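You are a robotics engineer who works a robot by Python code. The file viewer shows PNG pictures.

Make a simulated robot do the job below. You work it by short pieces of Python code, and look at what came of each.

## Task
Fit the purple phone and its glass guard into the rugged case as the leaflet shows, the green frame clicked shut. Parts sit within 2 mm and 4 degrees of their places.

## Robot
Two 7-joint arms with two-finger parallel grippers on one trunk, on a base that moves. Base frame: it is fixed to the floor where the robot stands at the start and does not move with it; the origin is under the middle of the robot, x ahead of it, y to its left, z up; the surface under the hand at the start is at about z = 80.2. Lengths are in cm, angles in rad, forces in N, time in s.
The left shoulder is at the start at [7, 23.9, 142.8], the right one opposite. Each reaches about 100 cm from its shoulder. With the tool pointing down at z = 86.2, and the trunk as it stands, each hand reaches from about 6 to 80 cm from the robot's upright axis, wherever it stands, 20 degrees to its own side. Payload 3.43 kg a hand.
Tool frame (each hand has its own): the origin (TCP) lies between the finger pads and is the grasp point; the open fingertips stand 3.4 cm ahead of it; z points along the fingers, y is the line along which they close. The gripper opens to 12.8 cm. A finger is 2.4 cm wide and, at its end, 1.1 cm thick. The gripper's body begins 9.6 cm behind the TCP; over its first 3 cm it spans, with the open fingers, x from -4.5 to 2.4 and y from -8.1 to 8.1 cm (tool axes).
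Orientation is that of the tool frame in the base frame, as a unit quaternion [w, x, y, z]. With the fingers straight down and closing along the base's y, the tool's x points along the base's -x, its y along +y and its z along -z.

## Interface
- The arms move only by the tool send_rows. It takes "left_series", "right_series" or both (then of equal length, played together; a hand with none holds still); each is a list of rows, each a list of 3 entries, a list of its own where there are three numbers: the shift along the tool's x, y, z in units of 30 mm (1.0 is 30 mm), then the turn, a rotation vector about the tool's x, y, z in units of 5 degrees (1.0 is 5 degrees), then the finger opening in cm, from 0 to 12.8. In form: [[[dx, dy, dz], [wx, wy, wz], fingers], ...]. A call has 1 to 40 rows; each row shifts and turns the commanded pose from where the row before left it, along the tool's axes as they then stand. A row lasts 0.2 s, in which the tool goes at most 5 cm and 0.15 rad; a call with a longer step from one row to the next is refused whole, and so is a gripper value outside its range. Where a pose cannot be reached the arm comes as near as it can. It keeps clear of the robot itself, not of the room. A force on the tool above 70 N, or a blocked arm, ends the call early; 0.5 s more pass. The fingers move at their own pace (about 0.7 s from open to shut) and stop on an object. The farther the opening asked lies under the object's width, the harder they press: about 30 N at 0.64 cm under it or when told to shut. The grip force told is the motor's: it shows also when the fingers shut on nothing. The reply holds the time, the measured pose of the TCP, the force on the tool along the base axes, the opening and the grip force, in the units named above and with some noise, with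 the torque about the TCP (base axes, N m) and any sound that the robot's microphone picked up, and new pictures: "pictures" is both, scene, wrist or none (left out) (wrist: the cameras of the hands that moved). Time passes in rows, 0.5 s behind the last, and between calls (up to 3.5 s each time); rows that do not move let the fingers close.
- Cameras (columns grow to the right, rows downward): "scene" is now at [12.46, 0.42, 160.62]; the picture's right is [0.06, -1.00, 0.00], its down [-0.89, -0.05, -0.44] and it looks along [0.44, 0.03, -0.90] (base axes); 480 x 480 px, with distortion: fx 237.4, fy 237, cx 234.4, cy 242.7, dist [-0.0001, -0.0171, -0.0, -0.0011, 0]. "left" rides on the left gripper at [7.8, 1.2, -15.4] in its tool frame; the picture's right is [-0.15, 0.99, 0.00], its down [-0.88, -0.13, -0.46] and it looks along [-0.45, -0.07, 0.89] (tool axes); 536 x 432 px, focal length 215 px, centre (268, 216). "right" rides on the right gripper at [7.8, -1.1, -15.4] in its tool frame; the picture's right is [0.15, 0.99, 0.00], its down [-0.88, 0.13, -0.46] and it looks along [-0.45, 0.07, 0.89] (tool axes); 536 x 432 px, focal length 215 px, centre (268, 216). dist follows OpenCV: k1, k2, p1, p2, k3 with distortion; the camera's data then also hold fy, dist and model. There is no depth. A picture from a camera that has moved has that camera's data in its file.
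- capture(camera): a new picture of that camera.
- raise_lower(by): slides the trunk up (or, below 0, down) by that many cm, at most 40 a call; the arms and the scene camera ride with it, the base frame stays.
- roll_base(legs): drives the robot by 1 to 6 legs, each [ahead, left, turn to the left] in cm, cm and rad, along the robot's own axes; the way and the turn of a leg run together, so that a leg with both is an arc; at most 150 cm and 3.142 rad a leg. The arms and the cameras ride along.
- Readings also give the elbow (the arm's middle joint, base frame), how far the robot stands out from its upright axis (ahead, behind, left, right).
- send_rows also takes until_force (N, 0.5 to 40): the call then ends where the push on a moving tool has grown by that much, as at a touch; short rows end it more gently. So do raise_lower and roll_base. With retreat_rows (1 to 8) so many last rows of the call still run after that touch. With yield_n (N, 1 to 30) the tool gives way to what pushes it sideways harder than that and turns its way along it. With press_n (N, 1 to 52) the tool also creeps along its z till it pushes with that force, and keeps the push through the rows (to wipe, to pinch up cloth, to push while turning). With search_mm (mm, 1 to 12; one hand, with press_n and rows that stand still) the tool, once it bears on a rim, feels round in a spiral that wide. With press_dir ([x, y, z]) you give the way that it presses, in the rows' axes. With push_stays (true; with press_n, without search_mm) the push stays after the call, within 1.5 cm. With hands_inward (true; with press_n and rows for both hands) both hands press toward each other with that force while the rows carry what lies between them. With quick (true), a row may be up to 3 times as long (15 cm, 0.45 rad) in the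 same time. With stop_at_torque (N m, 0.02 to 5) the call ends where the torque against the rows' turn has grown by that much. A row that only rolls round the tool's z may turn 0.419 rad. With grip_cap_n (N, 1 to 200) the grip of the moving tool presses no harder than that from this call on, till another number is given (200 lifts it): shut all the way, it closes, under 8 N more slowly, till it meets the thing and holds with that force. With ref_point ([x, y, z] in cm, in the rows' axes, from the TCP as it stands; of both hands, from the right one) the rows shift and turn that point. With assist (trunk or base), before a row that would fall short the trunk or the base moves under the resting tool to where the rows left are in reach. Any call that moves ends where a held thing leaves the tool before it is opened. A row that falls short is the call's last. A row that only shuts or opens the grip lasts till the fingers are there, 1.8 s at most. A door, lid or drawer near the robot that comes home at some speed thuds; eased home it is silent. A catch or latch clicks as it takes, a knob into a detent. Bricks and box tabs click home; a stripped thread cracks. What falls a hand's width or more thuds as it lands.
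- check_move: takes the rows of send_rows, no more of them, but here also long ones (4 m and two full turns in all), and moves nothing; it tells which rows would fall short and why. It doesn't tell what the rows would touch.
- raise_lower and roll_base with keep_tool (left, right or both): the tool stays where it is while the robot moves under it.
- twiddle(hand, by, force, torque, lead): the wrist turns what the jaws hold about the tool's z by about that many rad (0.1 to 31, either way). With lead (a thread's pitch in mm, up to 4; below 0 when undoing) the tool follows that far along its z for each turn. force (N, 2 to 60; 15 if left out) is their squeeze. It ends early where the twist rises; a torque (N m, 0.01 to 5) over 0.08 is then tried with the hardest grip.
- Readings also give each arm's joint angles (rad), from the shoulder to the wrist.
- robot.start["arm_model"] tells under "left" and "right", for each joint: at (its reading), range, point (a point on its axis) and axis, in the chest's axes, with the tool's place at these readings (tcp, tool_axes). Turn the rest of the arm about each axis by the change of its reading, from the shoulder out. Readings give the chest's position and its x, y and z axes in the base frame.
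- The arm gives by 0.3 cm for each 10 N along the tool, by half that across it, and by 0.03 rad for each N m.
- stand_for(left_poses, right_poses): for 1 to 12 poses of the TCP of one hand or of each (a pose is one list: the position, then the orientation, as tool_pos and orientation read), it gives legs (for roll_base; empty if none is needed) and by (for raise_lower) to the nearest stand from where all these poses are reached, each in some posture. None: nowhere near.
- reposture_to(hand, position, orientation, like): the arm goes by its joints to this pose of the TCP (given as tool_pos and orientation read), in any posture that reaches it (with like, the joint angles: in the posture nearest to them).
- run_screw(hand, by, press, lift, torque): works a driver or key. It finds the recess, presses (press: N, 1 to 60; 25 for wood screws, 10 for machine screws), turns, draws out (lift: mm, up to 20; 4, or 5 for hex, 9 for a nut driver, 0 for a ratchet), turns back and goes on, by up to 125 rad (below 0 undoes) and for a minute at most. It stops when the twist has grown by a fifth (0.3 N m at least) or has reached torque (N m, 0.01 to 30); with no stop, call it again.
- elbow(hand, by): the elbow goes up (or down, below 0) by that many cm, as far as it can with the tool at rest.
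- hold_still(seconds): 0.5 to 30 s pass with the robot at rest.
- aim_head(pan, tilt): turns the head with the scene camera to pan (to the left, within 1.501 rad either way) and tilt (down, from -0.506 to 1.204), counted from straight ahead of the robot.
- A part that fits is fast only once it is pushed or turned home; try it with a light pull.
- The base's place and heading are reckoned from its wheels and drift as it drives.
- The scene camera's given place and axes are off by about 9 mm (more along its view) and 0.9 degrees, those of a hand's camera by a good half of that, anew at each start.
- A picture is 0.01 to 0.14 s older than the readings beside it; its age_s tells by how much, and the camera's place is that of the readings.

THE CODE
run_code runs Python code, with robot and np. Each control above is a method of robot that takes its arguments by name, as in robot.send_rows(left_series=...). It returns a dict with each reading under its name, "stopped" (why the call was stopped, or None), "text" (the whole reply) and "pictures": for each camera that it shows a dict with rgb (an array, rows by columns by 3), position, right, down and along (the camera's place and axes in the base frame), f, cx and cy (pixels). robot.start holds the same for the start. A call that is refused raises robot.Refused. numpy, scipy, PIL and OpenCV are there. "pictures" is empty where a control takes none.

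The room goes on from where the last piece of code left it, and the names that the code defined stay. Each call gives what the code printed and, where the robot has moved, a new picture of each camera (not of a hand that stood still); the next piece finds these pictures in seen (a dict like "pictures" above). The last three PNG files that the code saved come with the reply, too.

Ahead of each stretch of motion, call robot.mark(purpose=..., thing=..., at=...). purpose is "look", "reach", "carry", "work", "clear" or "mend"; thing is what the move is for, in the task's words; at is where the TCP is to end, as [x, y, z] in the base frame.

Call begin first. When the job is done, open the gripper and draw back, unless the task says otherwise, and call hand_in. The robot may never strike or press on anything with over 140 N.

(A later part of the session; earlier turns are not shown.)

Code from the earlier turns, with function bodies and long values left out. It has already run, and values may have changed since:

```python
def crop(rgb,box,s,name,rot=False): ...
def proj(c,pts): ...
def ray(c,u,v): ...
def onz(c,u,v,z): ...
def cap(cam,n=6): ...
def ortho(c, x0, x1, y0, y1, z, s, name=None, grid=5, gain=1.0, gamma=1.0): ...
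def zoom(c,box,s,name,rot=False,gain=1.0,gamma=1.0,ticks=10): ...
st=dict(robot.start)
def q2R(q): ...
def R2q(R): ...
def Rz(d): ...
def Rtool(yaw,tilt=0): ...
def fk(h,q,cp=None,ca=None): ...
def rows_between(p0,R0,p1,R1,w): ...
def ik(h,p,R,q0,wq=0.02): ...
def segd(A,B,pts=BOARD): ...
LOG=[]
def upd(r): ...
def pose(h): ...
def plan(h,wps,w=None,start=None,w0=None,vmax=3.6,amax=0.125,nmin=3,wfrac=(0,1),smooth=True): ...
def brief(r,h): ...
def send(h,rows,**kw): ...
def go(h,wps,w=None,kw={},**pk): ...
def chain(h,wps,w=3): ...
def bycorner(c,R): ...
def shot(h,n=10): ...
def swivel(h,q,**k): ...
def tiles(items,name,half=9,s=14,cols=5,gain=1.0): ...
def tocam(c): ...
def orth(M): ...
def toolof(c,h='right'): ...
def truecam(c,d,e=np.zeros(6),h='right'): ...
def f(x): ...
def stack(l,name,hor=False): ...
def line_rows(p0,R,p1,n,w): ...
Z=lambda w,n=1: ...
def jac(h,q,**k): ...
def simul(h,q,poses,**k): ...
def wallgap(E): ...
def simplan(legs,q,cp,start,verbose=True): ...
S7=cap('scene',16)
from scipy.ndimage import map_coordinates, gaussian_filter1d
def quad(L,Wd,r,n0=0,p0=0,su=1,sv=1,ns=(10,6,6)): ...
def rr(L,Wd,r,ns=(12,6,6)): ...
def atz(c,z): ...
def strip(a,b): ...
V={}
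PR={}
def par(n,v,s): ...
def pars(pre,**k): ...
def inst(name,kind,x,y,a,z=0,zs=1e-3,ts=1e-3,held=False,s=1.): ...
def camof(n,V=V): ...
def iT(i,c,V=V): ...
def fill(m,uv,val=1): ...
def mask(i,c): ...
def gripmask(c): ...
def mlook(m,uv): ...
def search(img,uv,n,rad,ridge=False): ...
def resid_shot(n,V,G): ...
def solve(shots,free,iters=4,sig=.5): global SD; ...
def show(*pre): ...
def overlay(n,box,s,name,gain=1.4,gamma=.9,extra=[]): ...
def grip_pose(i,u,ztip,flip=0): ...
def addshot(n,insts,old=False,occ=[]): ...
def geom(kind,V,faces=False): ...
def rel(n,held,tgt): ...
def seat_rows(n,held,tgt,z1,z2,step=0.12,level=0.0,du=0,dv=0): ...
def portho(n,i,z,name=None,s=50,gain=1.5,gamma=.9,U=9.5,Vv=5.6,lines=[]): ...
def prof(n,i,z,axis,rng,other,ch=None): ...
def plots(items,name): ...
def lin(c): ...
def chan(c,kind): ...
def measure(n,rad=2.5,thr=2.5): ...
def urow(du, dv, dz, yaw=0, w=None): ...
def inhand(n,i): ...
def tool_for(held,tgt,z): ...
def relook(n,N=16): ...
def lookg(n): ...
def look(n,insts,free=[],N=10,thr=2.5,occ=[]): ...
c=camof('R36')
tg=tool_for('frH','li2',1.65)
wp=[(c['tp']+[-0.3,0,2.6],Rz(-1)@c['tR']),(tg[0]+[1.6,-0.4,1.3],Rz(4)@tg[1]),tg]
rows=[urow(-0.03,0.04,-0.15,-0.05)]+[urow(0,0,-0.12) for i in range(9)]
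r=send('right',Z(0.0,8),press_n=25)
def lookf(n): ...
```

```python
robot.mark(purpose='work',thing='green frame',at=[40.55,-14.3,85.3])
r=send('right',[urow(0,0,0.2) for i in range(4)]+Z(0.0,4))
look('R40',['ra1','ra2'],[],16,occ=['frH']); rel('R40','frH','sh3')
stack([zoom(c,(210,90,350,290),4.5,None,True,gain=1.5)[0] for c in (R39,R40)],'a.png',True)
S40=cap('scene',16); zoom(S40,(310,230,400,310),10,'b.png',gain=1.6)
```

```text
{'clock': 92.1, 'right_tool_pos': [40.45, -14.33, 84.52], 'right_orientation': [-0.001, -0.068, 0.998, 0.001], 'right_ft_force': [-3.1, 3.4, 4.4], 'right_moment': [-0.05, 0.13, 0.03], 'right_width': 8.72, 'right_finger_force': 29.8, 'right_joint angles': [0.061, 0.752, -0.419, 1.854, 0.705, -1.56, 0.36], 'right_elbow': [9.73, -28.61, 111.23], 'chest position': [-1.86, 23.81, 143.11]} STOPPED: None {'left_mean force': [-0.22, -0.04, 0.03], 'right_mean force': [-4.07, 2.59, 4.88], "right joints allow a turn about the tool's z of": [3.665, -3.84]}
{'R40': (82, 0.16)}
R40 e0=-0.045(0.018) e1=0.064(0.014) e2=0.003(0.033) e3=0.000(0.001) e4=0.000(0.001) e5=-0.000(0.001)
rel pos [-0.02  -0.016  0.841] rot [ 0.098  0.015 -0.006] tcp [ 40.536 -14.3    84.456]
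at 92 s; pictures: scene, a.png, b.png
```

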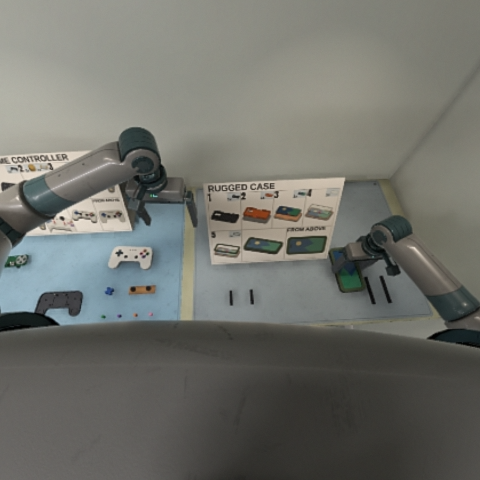

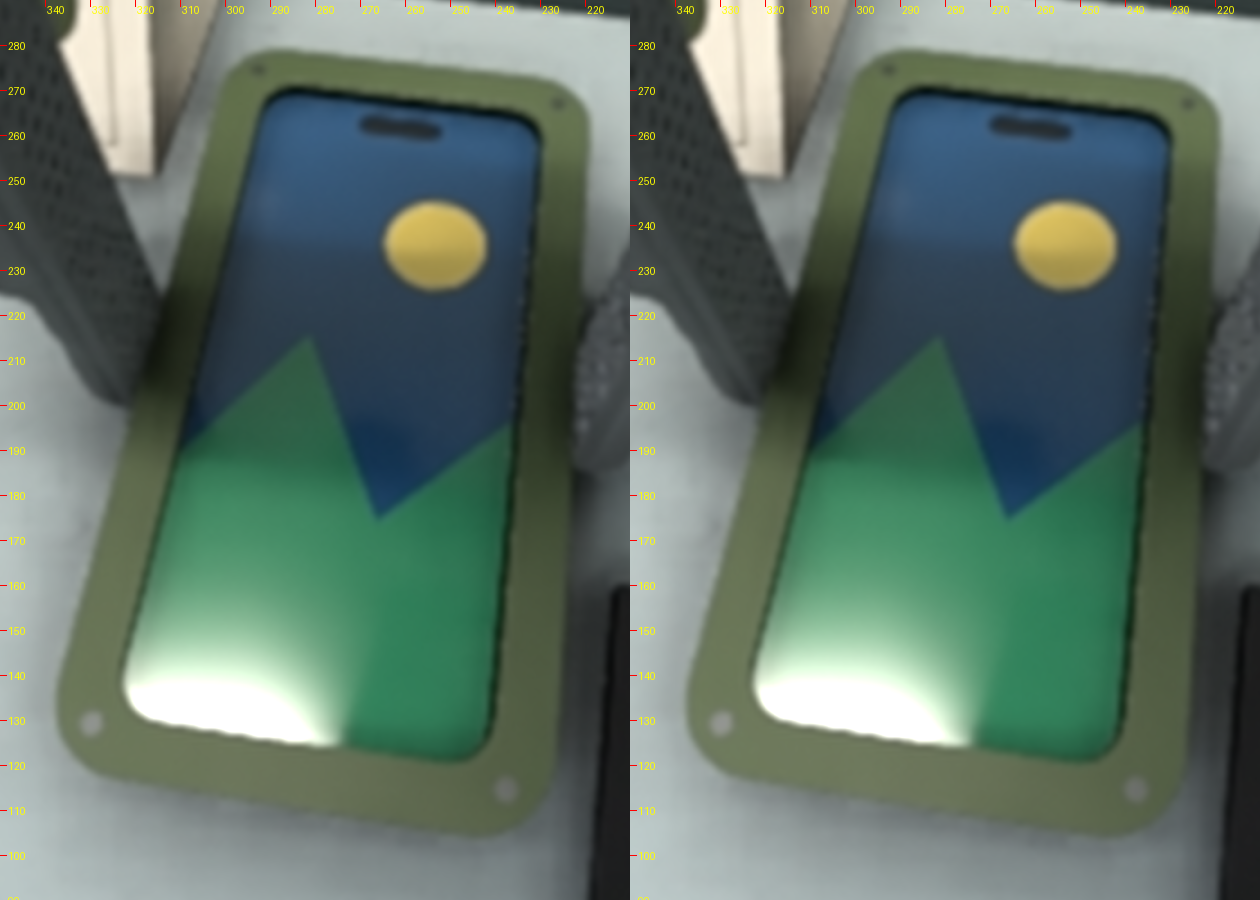

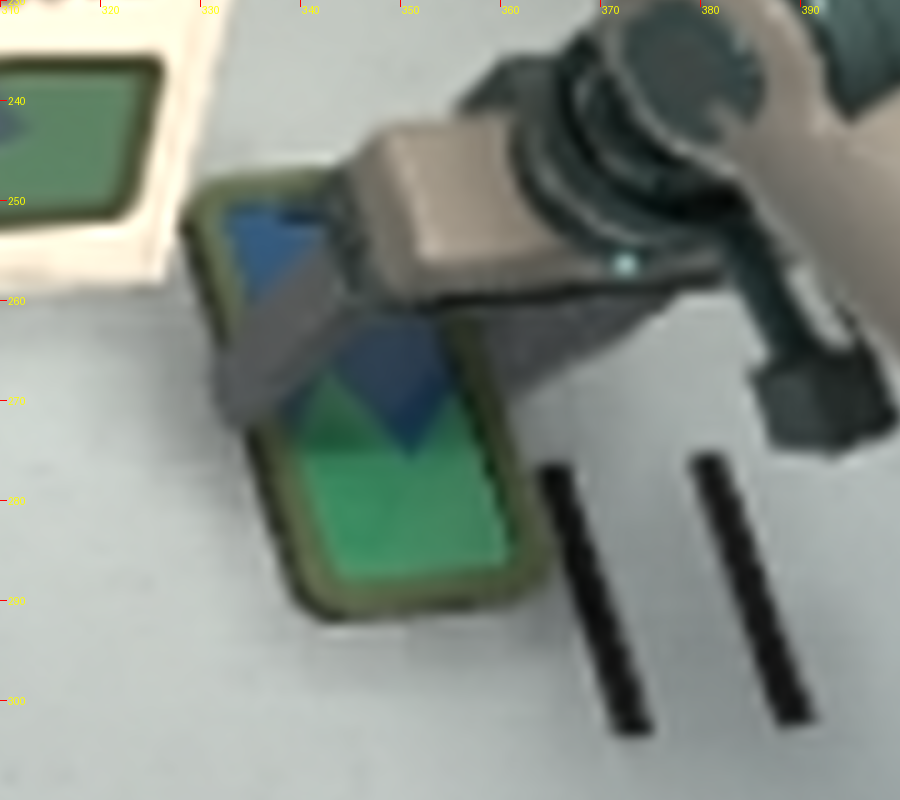

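```python
r=send('right',[urow(0,0,0.28) for i in range(4)]+Z(0.0,4))
look('R41',['ra1','ra2'],[],16,occ=['frH']); rel('R41','frH','sh3')
stack([zoom(c,(210,90,350,290),4.5,None,True,gain=1.5)[0] for c in (R40,R41)],'a.png',True)
S41=cap('scene',16); zoom(S41,(310,230,400,310),10,'b.png',gain=1.6)
```

```text
{'clock': 93.8, 'right_tool_pos': [40.64, -14.49, 85.35], 'right_orientation': [0.002, -0.067, 0.998, 0.0], 'right_ft_force': [-0.2, -0.2, -3.0], 'right_moment': [0.02, -0.01, -0.01], 'right_width': 8.72, 'right_finger_force': 29.8, 'right_joint angles': [0.059, 0.763, -0.408, 1.878, 0.716, -1.574, 0.368], 'right_elbow': [9.73, -28.78, 111.36], 'chest position': [-1.73, 23.72, 142.95]} STOPPED: None {'left_mean force': [0.21, -0.3, -0.22], 'right_mean force': [-0.16, -0.09, -2.83], "right joints allow a turn about the tool's z of": [3.665, -3.665]}
{'R41': (80, 0.17)}
R41 e0=-0.015(0.019) e1=-0.025(0.016) e2=-0.006(0.034) e3=0.000(0.001) e4=-0.000(0.001) e5=-0.000(0.001)
rel pos [ 0.052 -0.156  1.736] rot [ 0.186 -0.219 -0.014] tcp [ 40.613 -14.437  85.35 ]
at 94 s; pictures: scene, right, a.png, b.png
```

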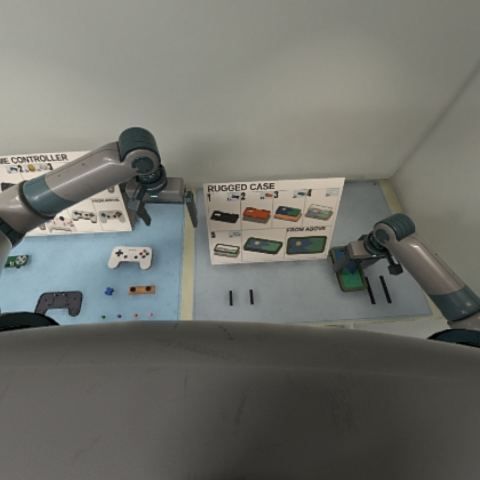

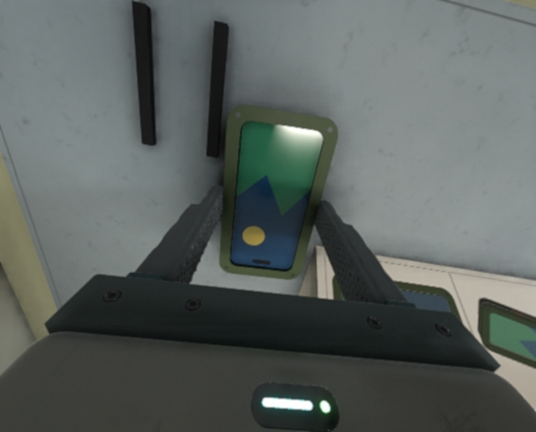

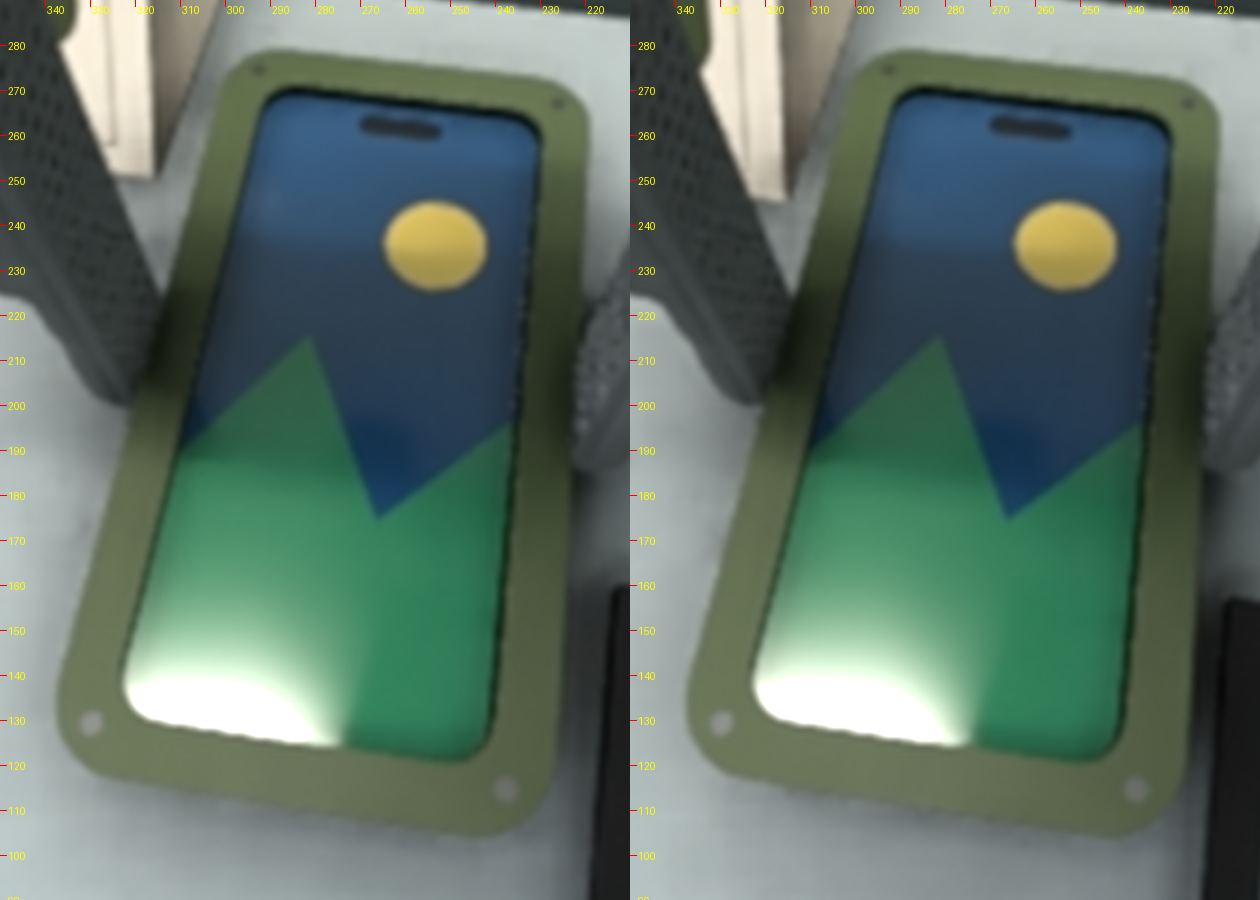

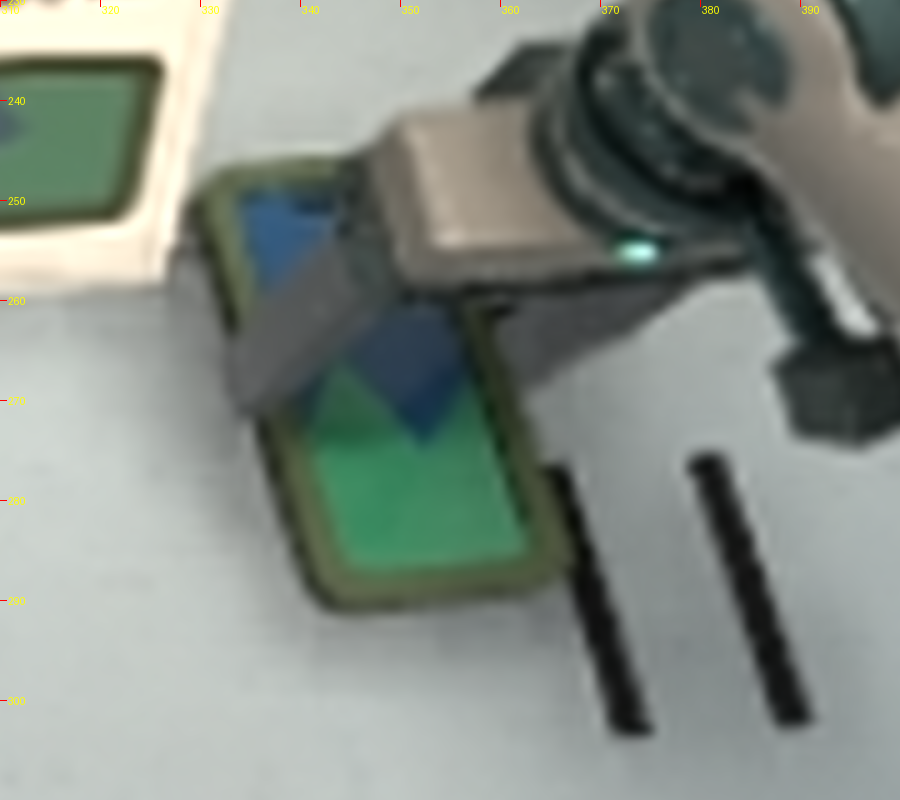

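```python
robot.mark(purpose='carry',thing='rugged case',at=[40.6,-14.4,84.45])
r=send('right',[urow(0,0.03,-d) for d in (0.2,0.25,0.2,0.15,0.1,0.07)],until_force=4)
if st['right_tool_pos'][2]<84.7:
    robot.mark(purpose='clear',thing='rugged case',at=[40.5,-14,96])
    r=send('right',Z(10.2))
    p,R=pose('right'); wp=[(p+[0,0,3],R),([40.5,-14,96],R)]
    rows,ps=plan('right',wp,vmax=2.2); Q=simul('right',st['right_joint angles'],ps); gap=min(wallgap(fk('right',a)[2][3]) for a in Q); print('gap',gap,Q[-1])
    if gap>4:
        go('right',wp,w=12.8,vmax=2.2,wfrac=(0.25,0.9))
        inst('fr2','frame',40.68,-14.35,7.7,z=.84,zs=.2,ts=.5,s=.3); inst('ph2','phone',40.58,-14.33,7.7,z=.3,zs=.1,s=.3)
        look('R42',['ra1','ra2','ph2','fr2'],['ph2','fr2'],16); rel('R42','ph2','fr2')
        portho('R42','fr2',.6,'a.png',gain=1.4)
        S42=cap('scene',16); stack([zoom(c,(90,160,440,330),3.6,None,gain=1.2,ticks=0)[0] for c in (S7,S42)],'b.png')
```

```text
{'clock': 95.2, 'right_tool_pos': [40.61, -14.4, 84.56], 'right_orientation': [0.0, -0.069, 0.998, 0.0], 'right_ft_force': [-0.1, -0.9, 0.4], 'right_moment': [-0.07, 0.09, 0.04], 'right_width': 8.72, 'right_finger_force': 29.6, 'right_joint angles': [0.061, 0.752, -0.419, 1.855, 0.703, -1.56, 0.36], 'right_elbow': [9.63, -28.35, 111.08], 'chest position': [-1.73, 23.72, 142.96]} STOPPED: None {"right joints allow a turn about the tool's z of": [3.665, -3.84]}
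{'clock': 95.8, 'right_tool_pos': [40.74, -14.31, 84.4], 'right_orientation': [0.002, -0.068, 0.998, 0.0], 'right_ft_force': [0.3, -0.4, -1.0], 'right_moment': [-0.01, 0.0, -0.02], 'right_width': 10.19, 'right_finger_force': 0.3, 'right_joint angles': [0.056, 0.752, -0.419, 1.857, 0.698, -1.552, 0.361], 'right_elbow': [9.31, -28.6, 110.99], 'chest position': [-1.77, 23.75, 142.96]} STOPPED: None {'left_mean force': [0.0, 0.33, -0.25], 'right_mean force': [0.57, -0.36, -0.71], "right joints allow a turn about the tool's z of": [3.665, -3.84]}
gap 8.967663614078926 [ 0.138  0.828 -0.34   2.085  0.852 -1.801  0.474]
{'clock': 97.9, 'right_tool_pos': [40.39, -14.06, 96.04], 'right_orientation': [0.002, -0.067, 0.998, 0.0], 'right_ft_force': [-0.5, -0.4, 0.0], 'right_moment': [0.0, 0.0, 0.0], 'right_width': 12.73, 'right_finger_force': 0.0, 'right_joint angles': [0.133, 0.859, -0.361, 2.108, 0.867, -1.777, 0.506], 'right_elbow': [11.89, -32.18, 114.8], 'chest position': [-1.74, 23.72, 142.95]} STOPPED: None {"right joints allow a turn about the tool's z of": [2.618, -3.84]}
rows 8 err [-0.11 -0.06  0.04] [ 0.    0.   -0.11]
{'R42': (367, 0.29)}
R42 e0=0.046(0.031) e1=0.034(0.028) e2=0.015(0.053) e3=0.001(0.001) e4=-0.000(0.001) e5=-0.001(0.001)
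ph2 x=40.643(0.061) y=-14.331(0.158) a=7.773(2.542) z=0.291(0.097)
fr2 x=40.698(0.024) y=-14.295(0.019) a=7.457(0.128) z=0.418(0.066) rx=-0.283(0.448) ry=-0.939(0.330)
rel pos [-0.062 -0.028 -0.126] rot [0.288 0.938 0.321] tcp [ 40.315 -13.917  96.005]
at 98 s; pictures: scene, right, a.png, b.png
```

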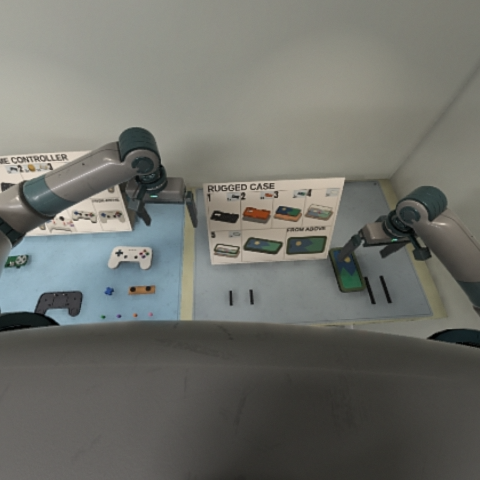

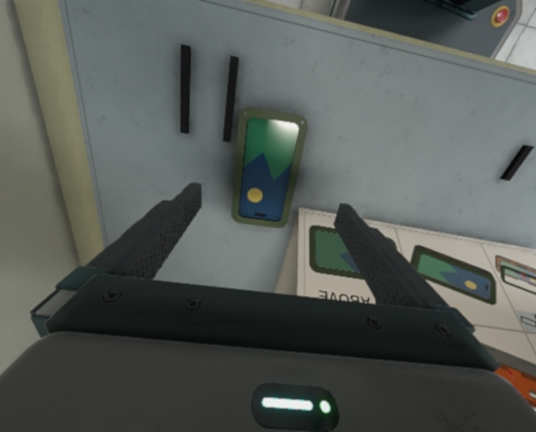

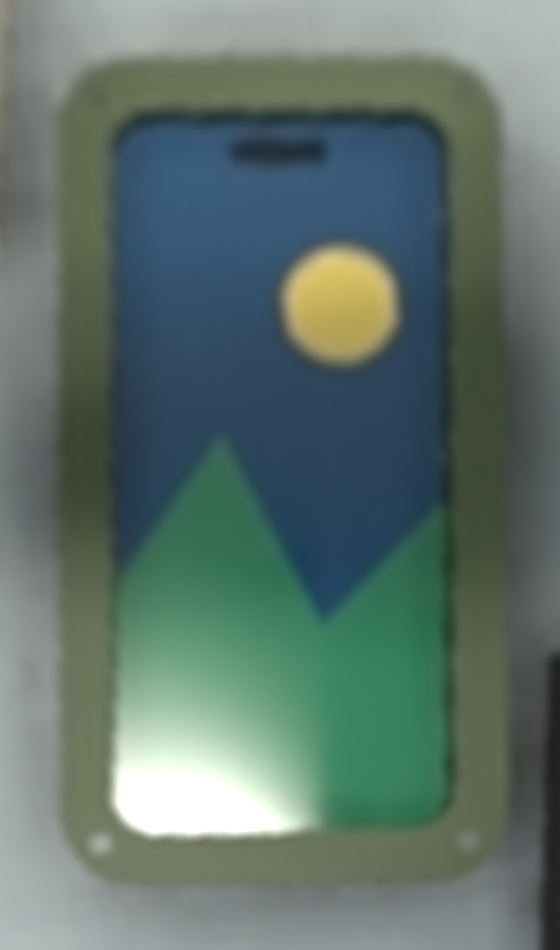

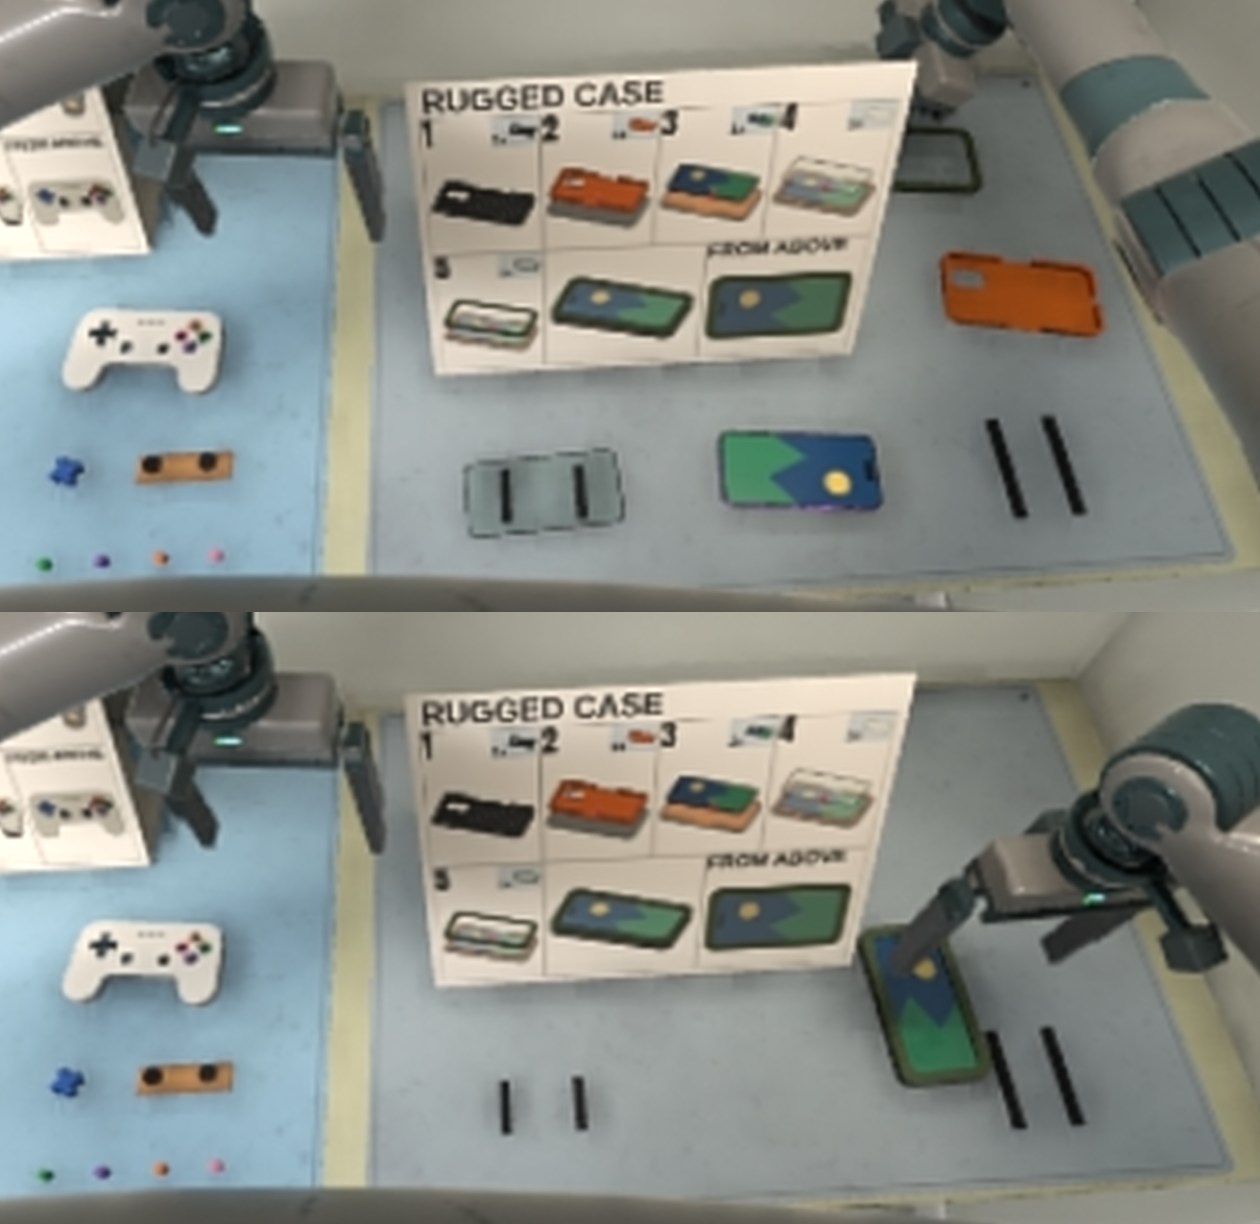

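```python
def blob(c,uv):
    a=c['rgb']; g=a[...,2]/(a[...,1]+1); u,v=uv
    for it in range(4):
        U,Vv=np.meshgrid(u+np.arange(-2.5,2.6,.25),v+np.arange(-2.5,2.6,.25)); p=map_coordinates(g,[Vv,U],order=3)
        m=(U-u)**2+(Vv-v)**2<rad_**2; w=np.clip(p-np.percentile(p[m],30),0,None)*m
        u,v=(U*w).sum()/w.sum(),(Vv*w).sum()/w.sum()
    return np.array([u,v])
riv=np.array([[su*7.4,sv*3.6,.6] for su in(1,-1) for sv in(1,-1)])
inst('fr3','frame',40.68,-14.29,7.6,z=.84,zs=.2,ts=.5,s=.3)
c=camof('R42'); R,t=iT('fr3',c); uv=proj(c,riv@R.T+t)
tiles([(c,u,v,'rivet') for u,v in uv],'a.png',cols=4)
portho('R42','fr3',.6,'b.png',gain=1.4,lines=[(16.42,8.8,1.4,(255,0,0)),(14.28,6.66,.87,(255,0,0))])
print([ (l['clock'],k,l[k]) for l in LOG for k in l if 'leant' in k or 'heard' in k or 'bump' in k])
```

```text
[(3.8, 'the right forearm leant on something, up to 35 N', ''), (90.5, 'heard', 'snap')]
at 98 s; pictures: a.png, b.png
```

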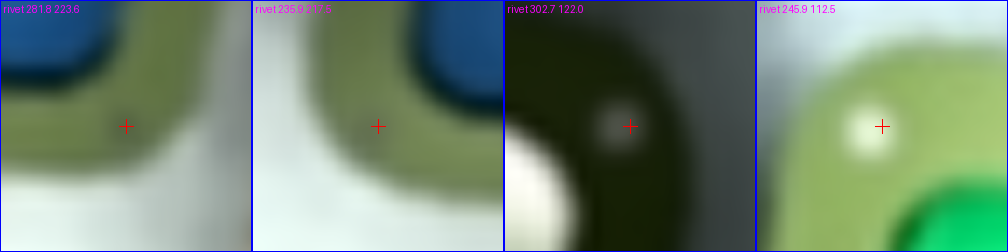

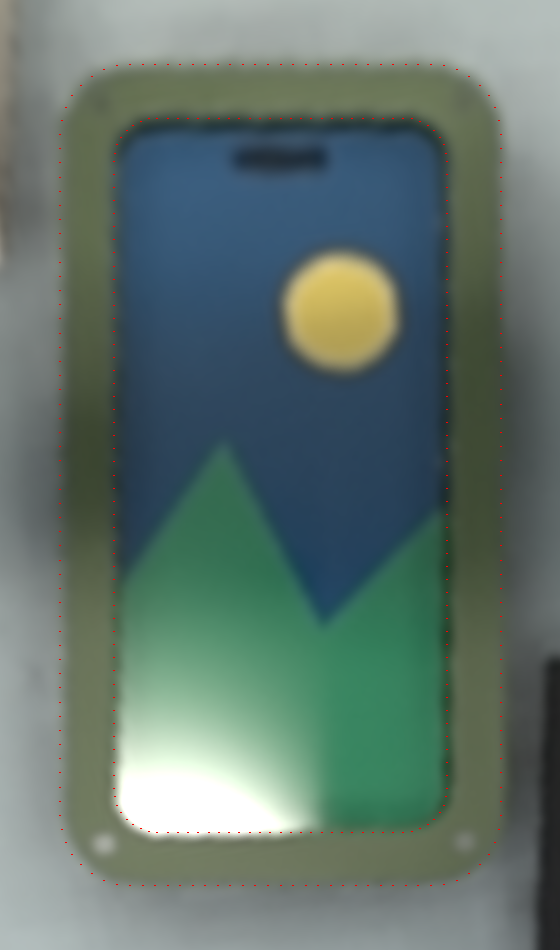

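Request:
hand_in()

```text
Handed in.
```

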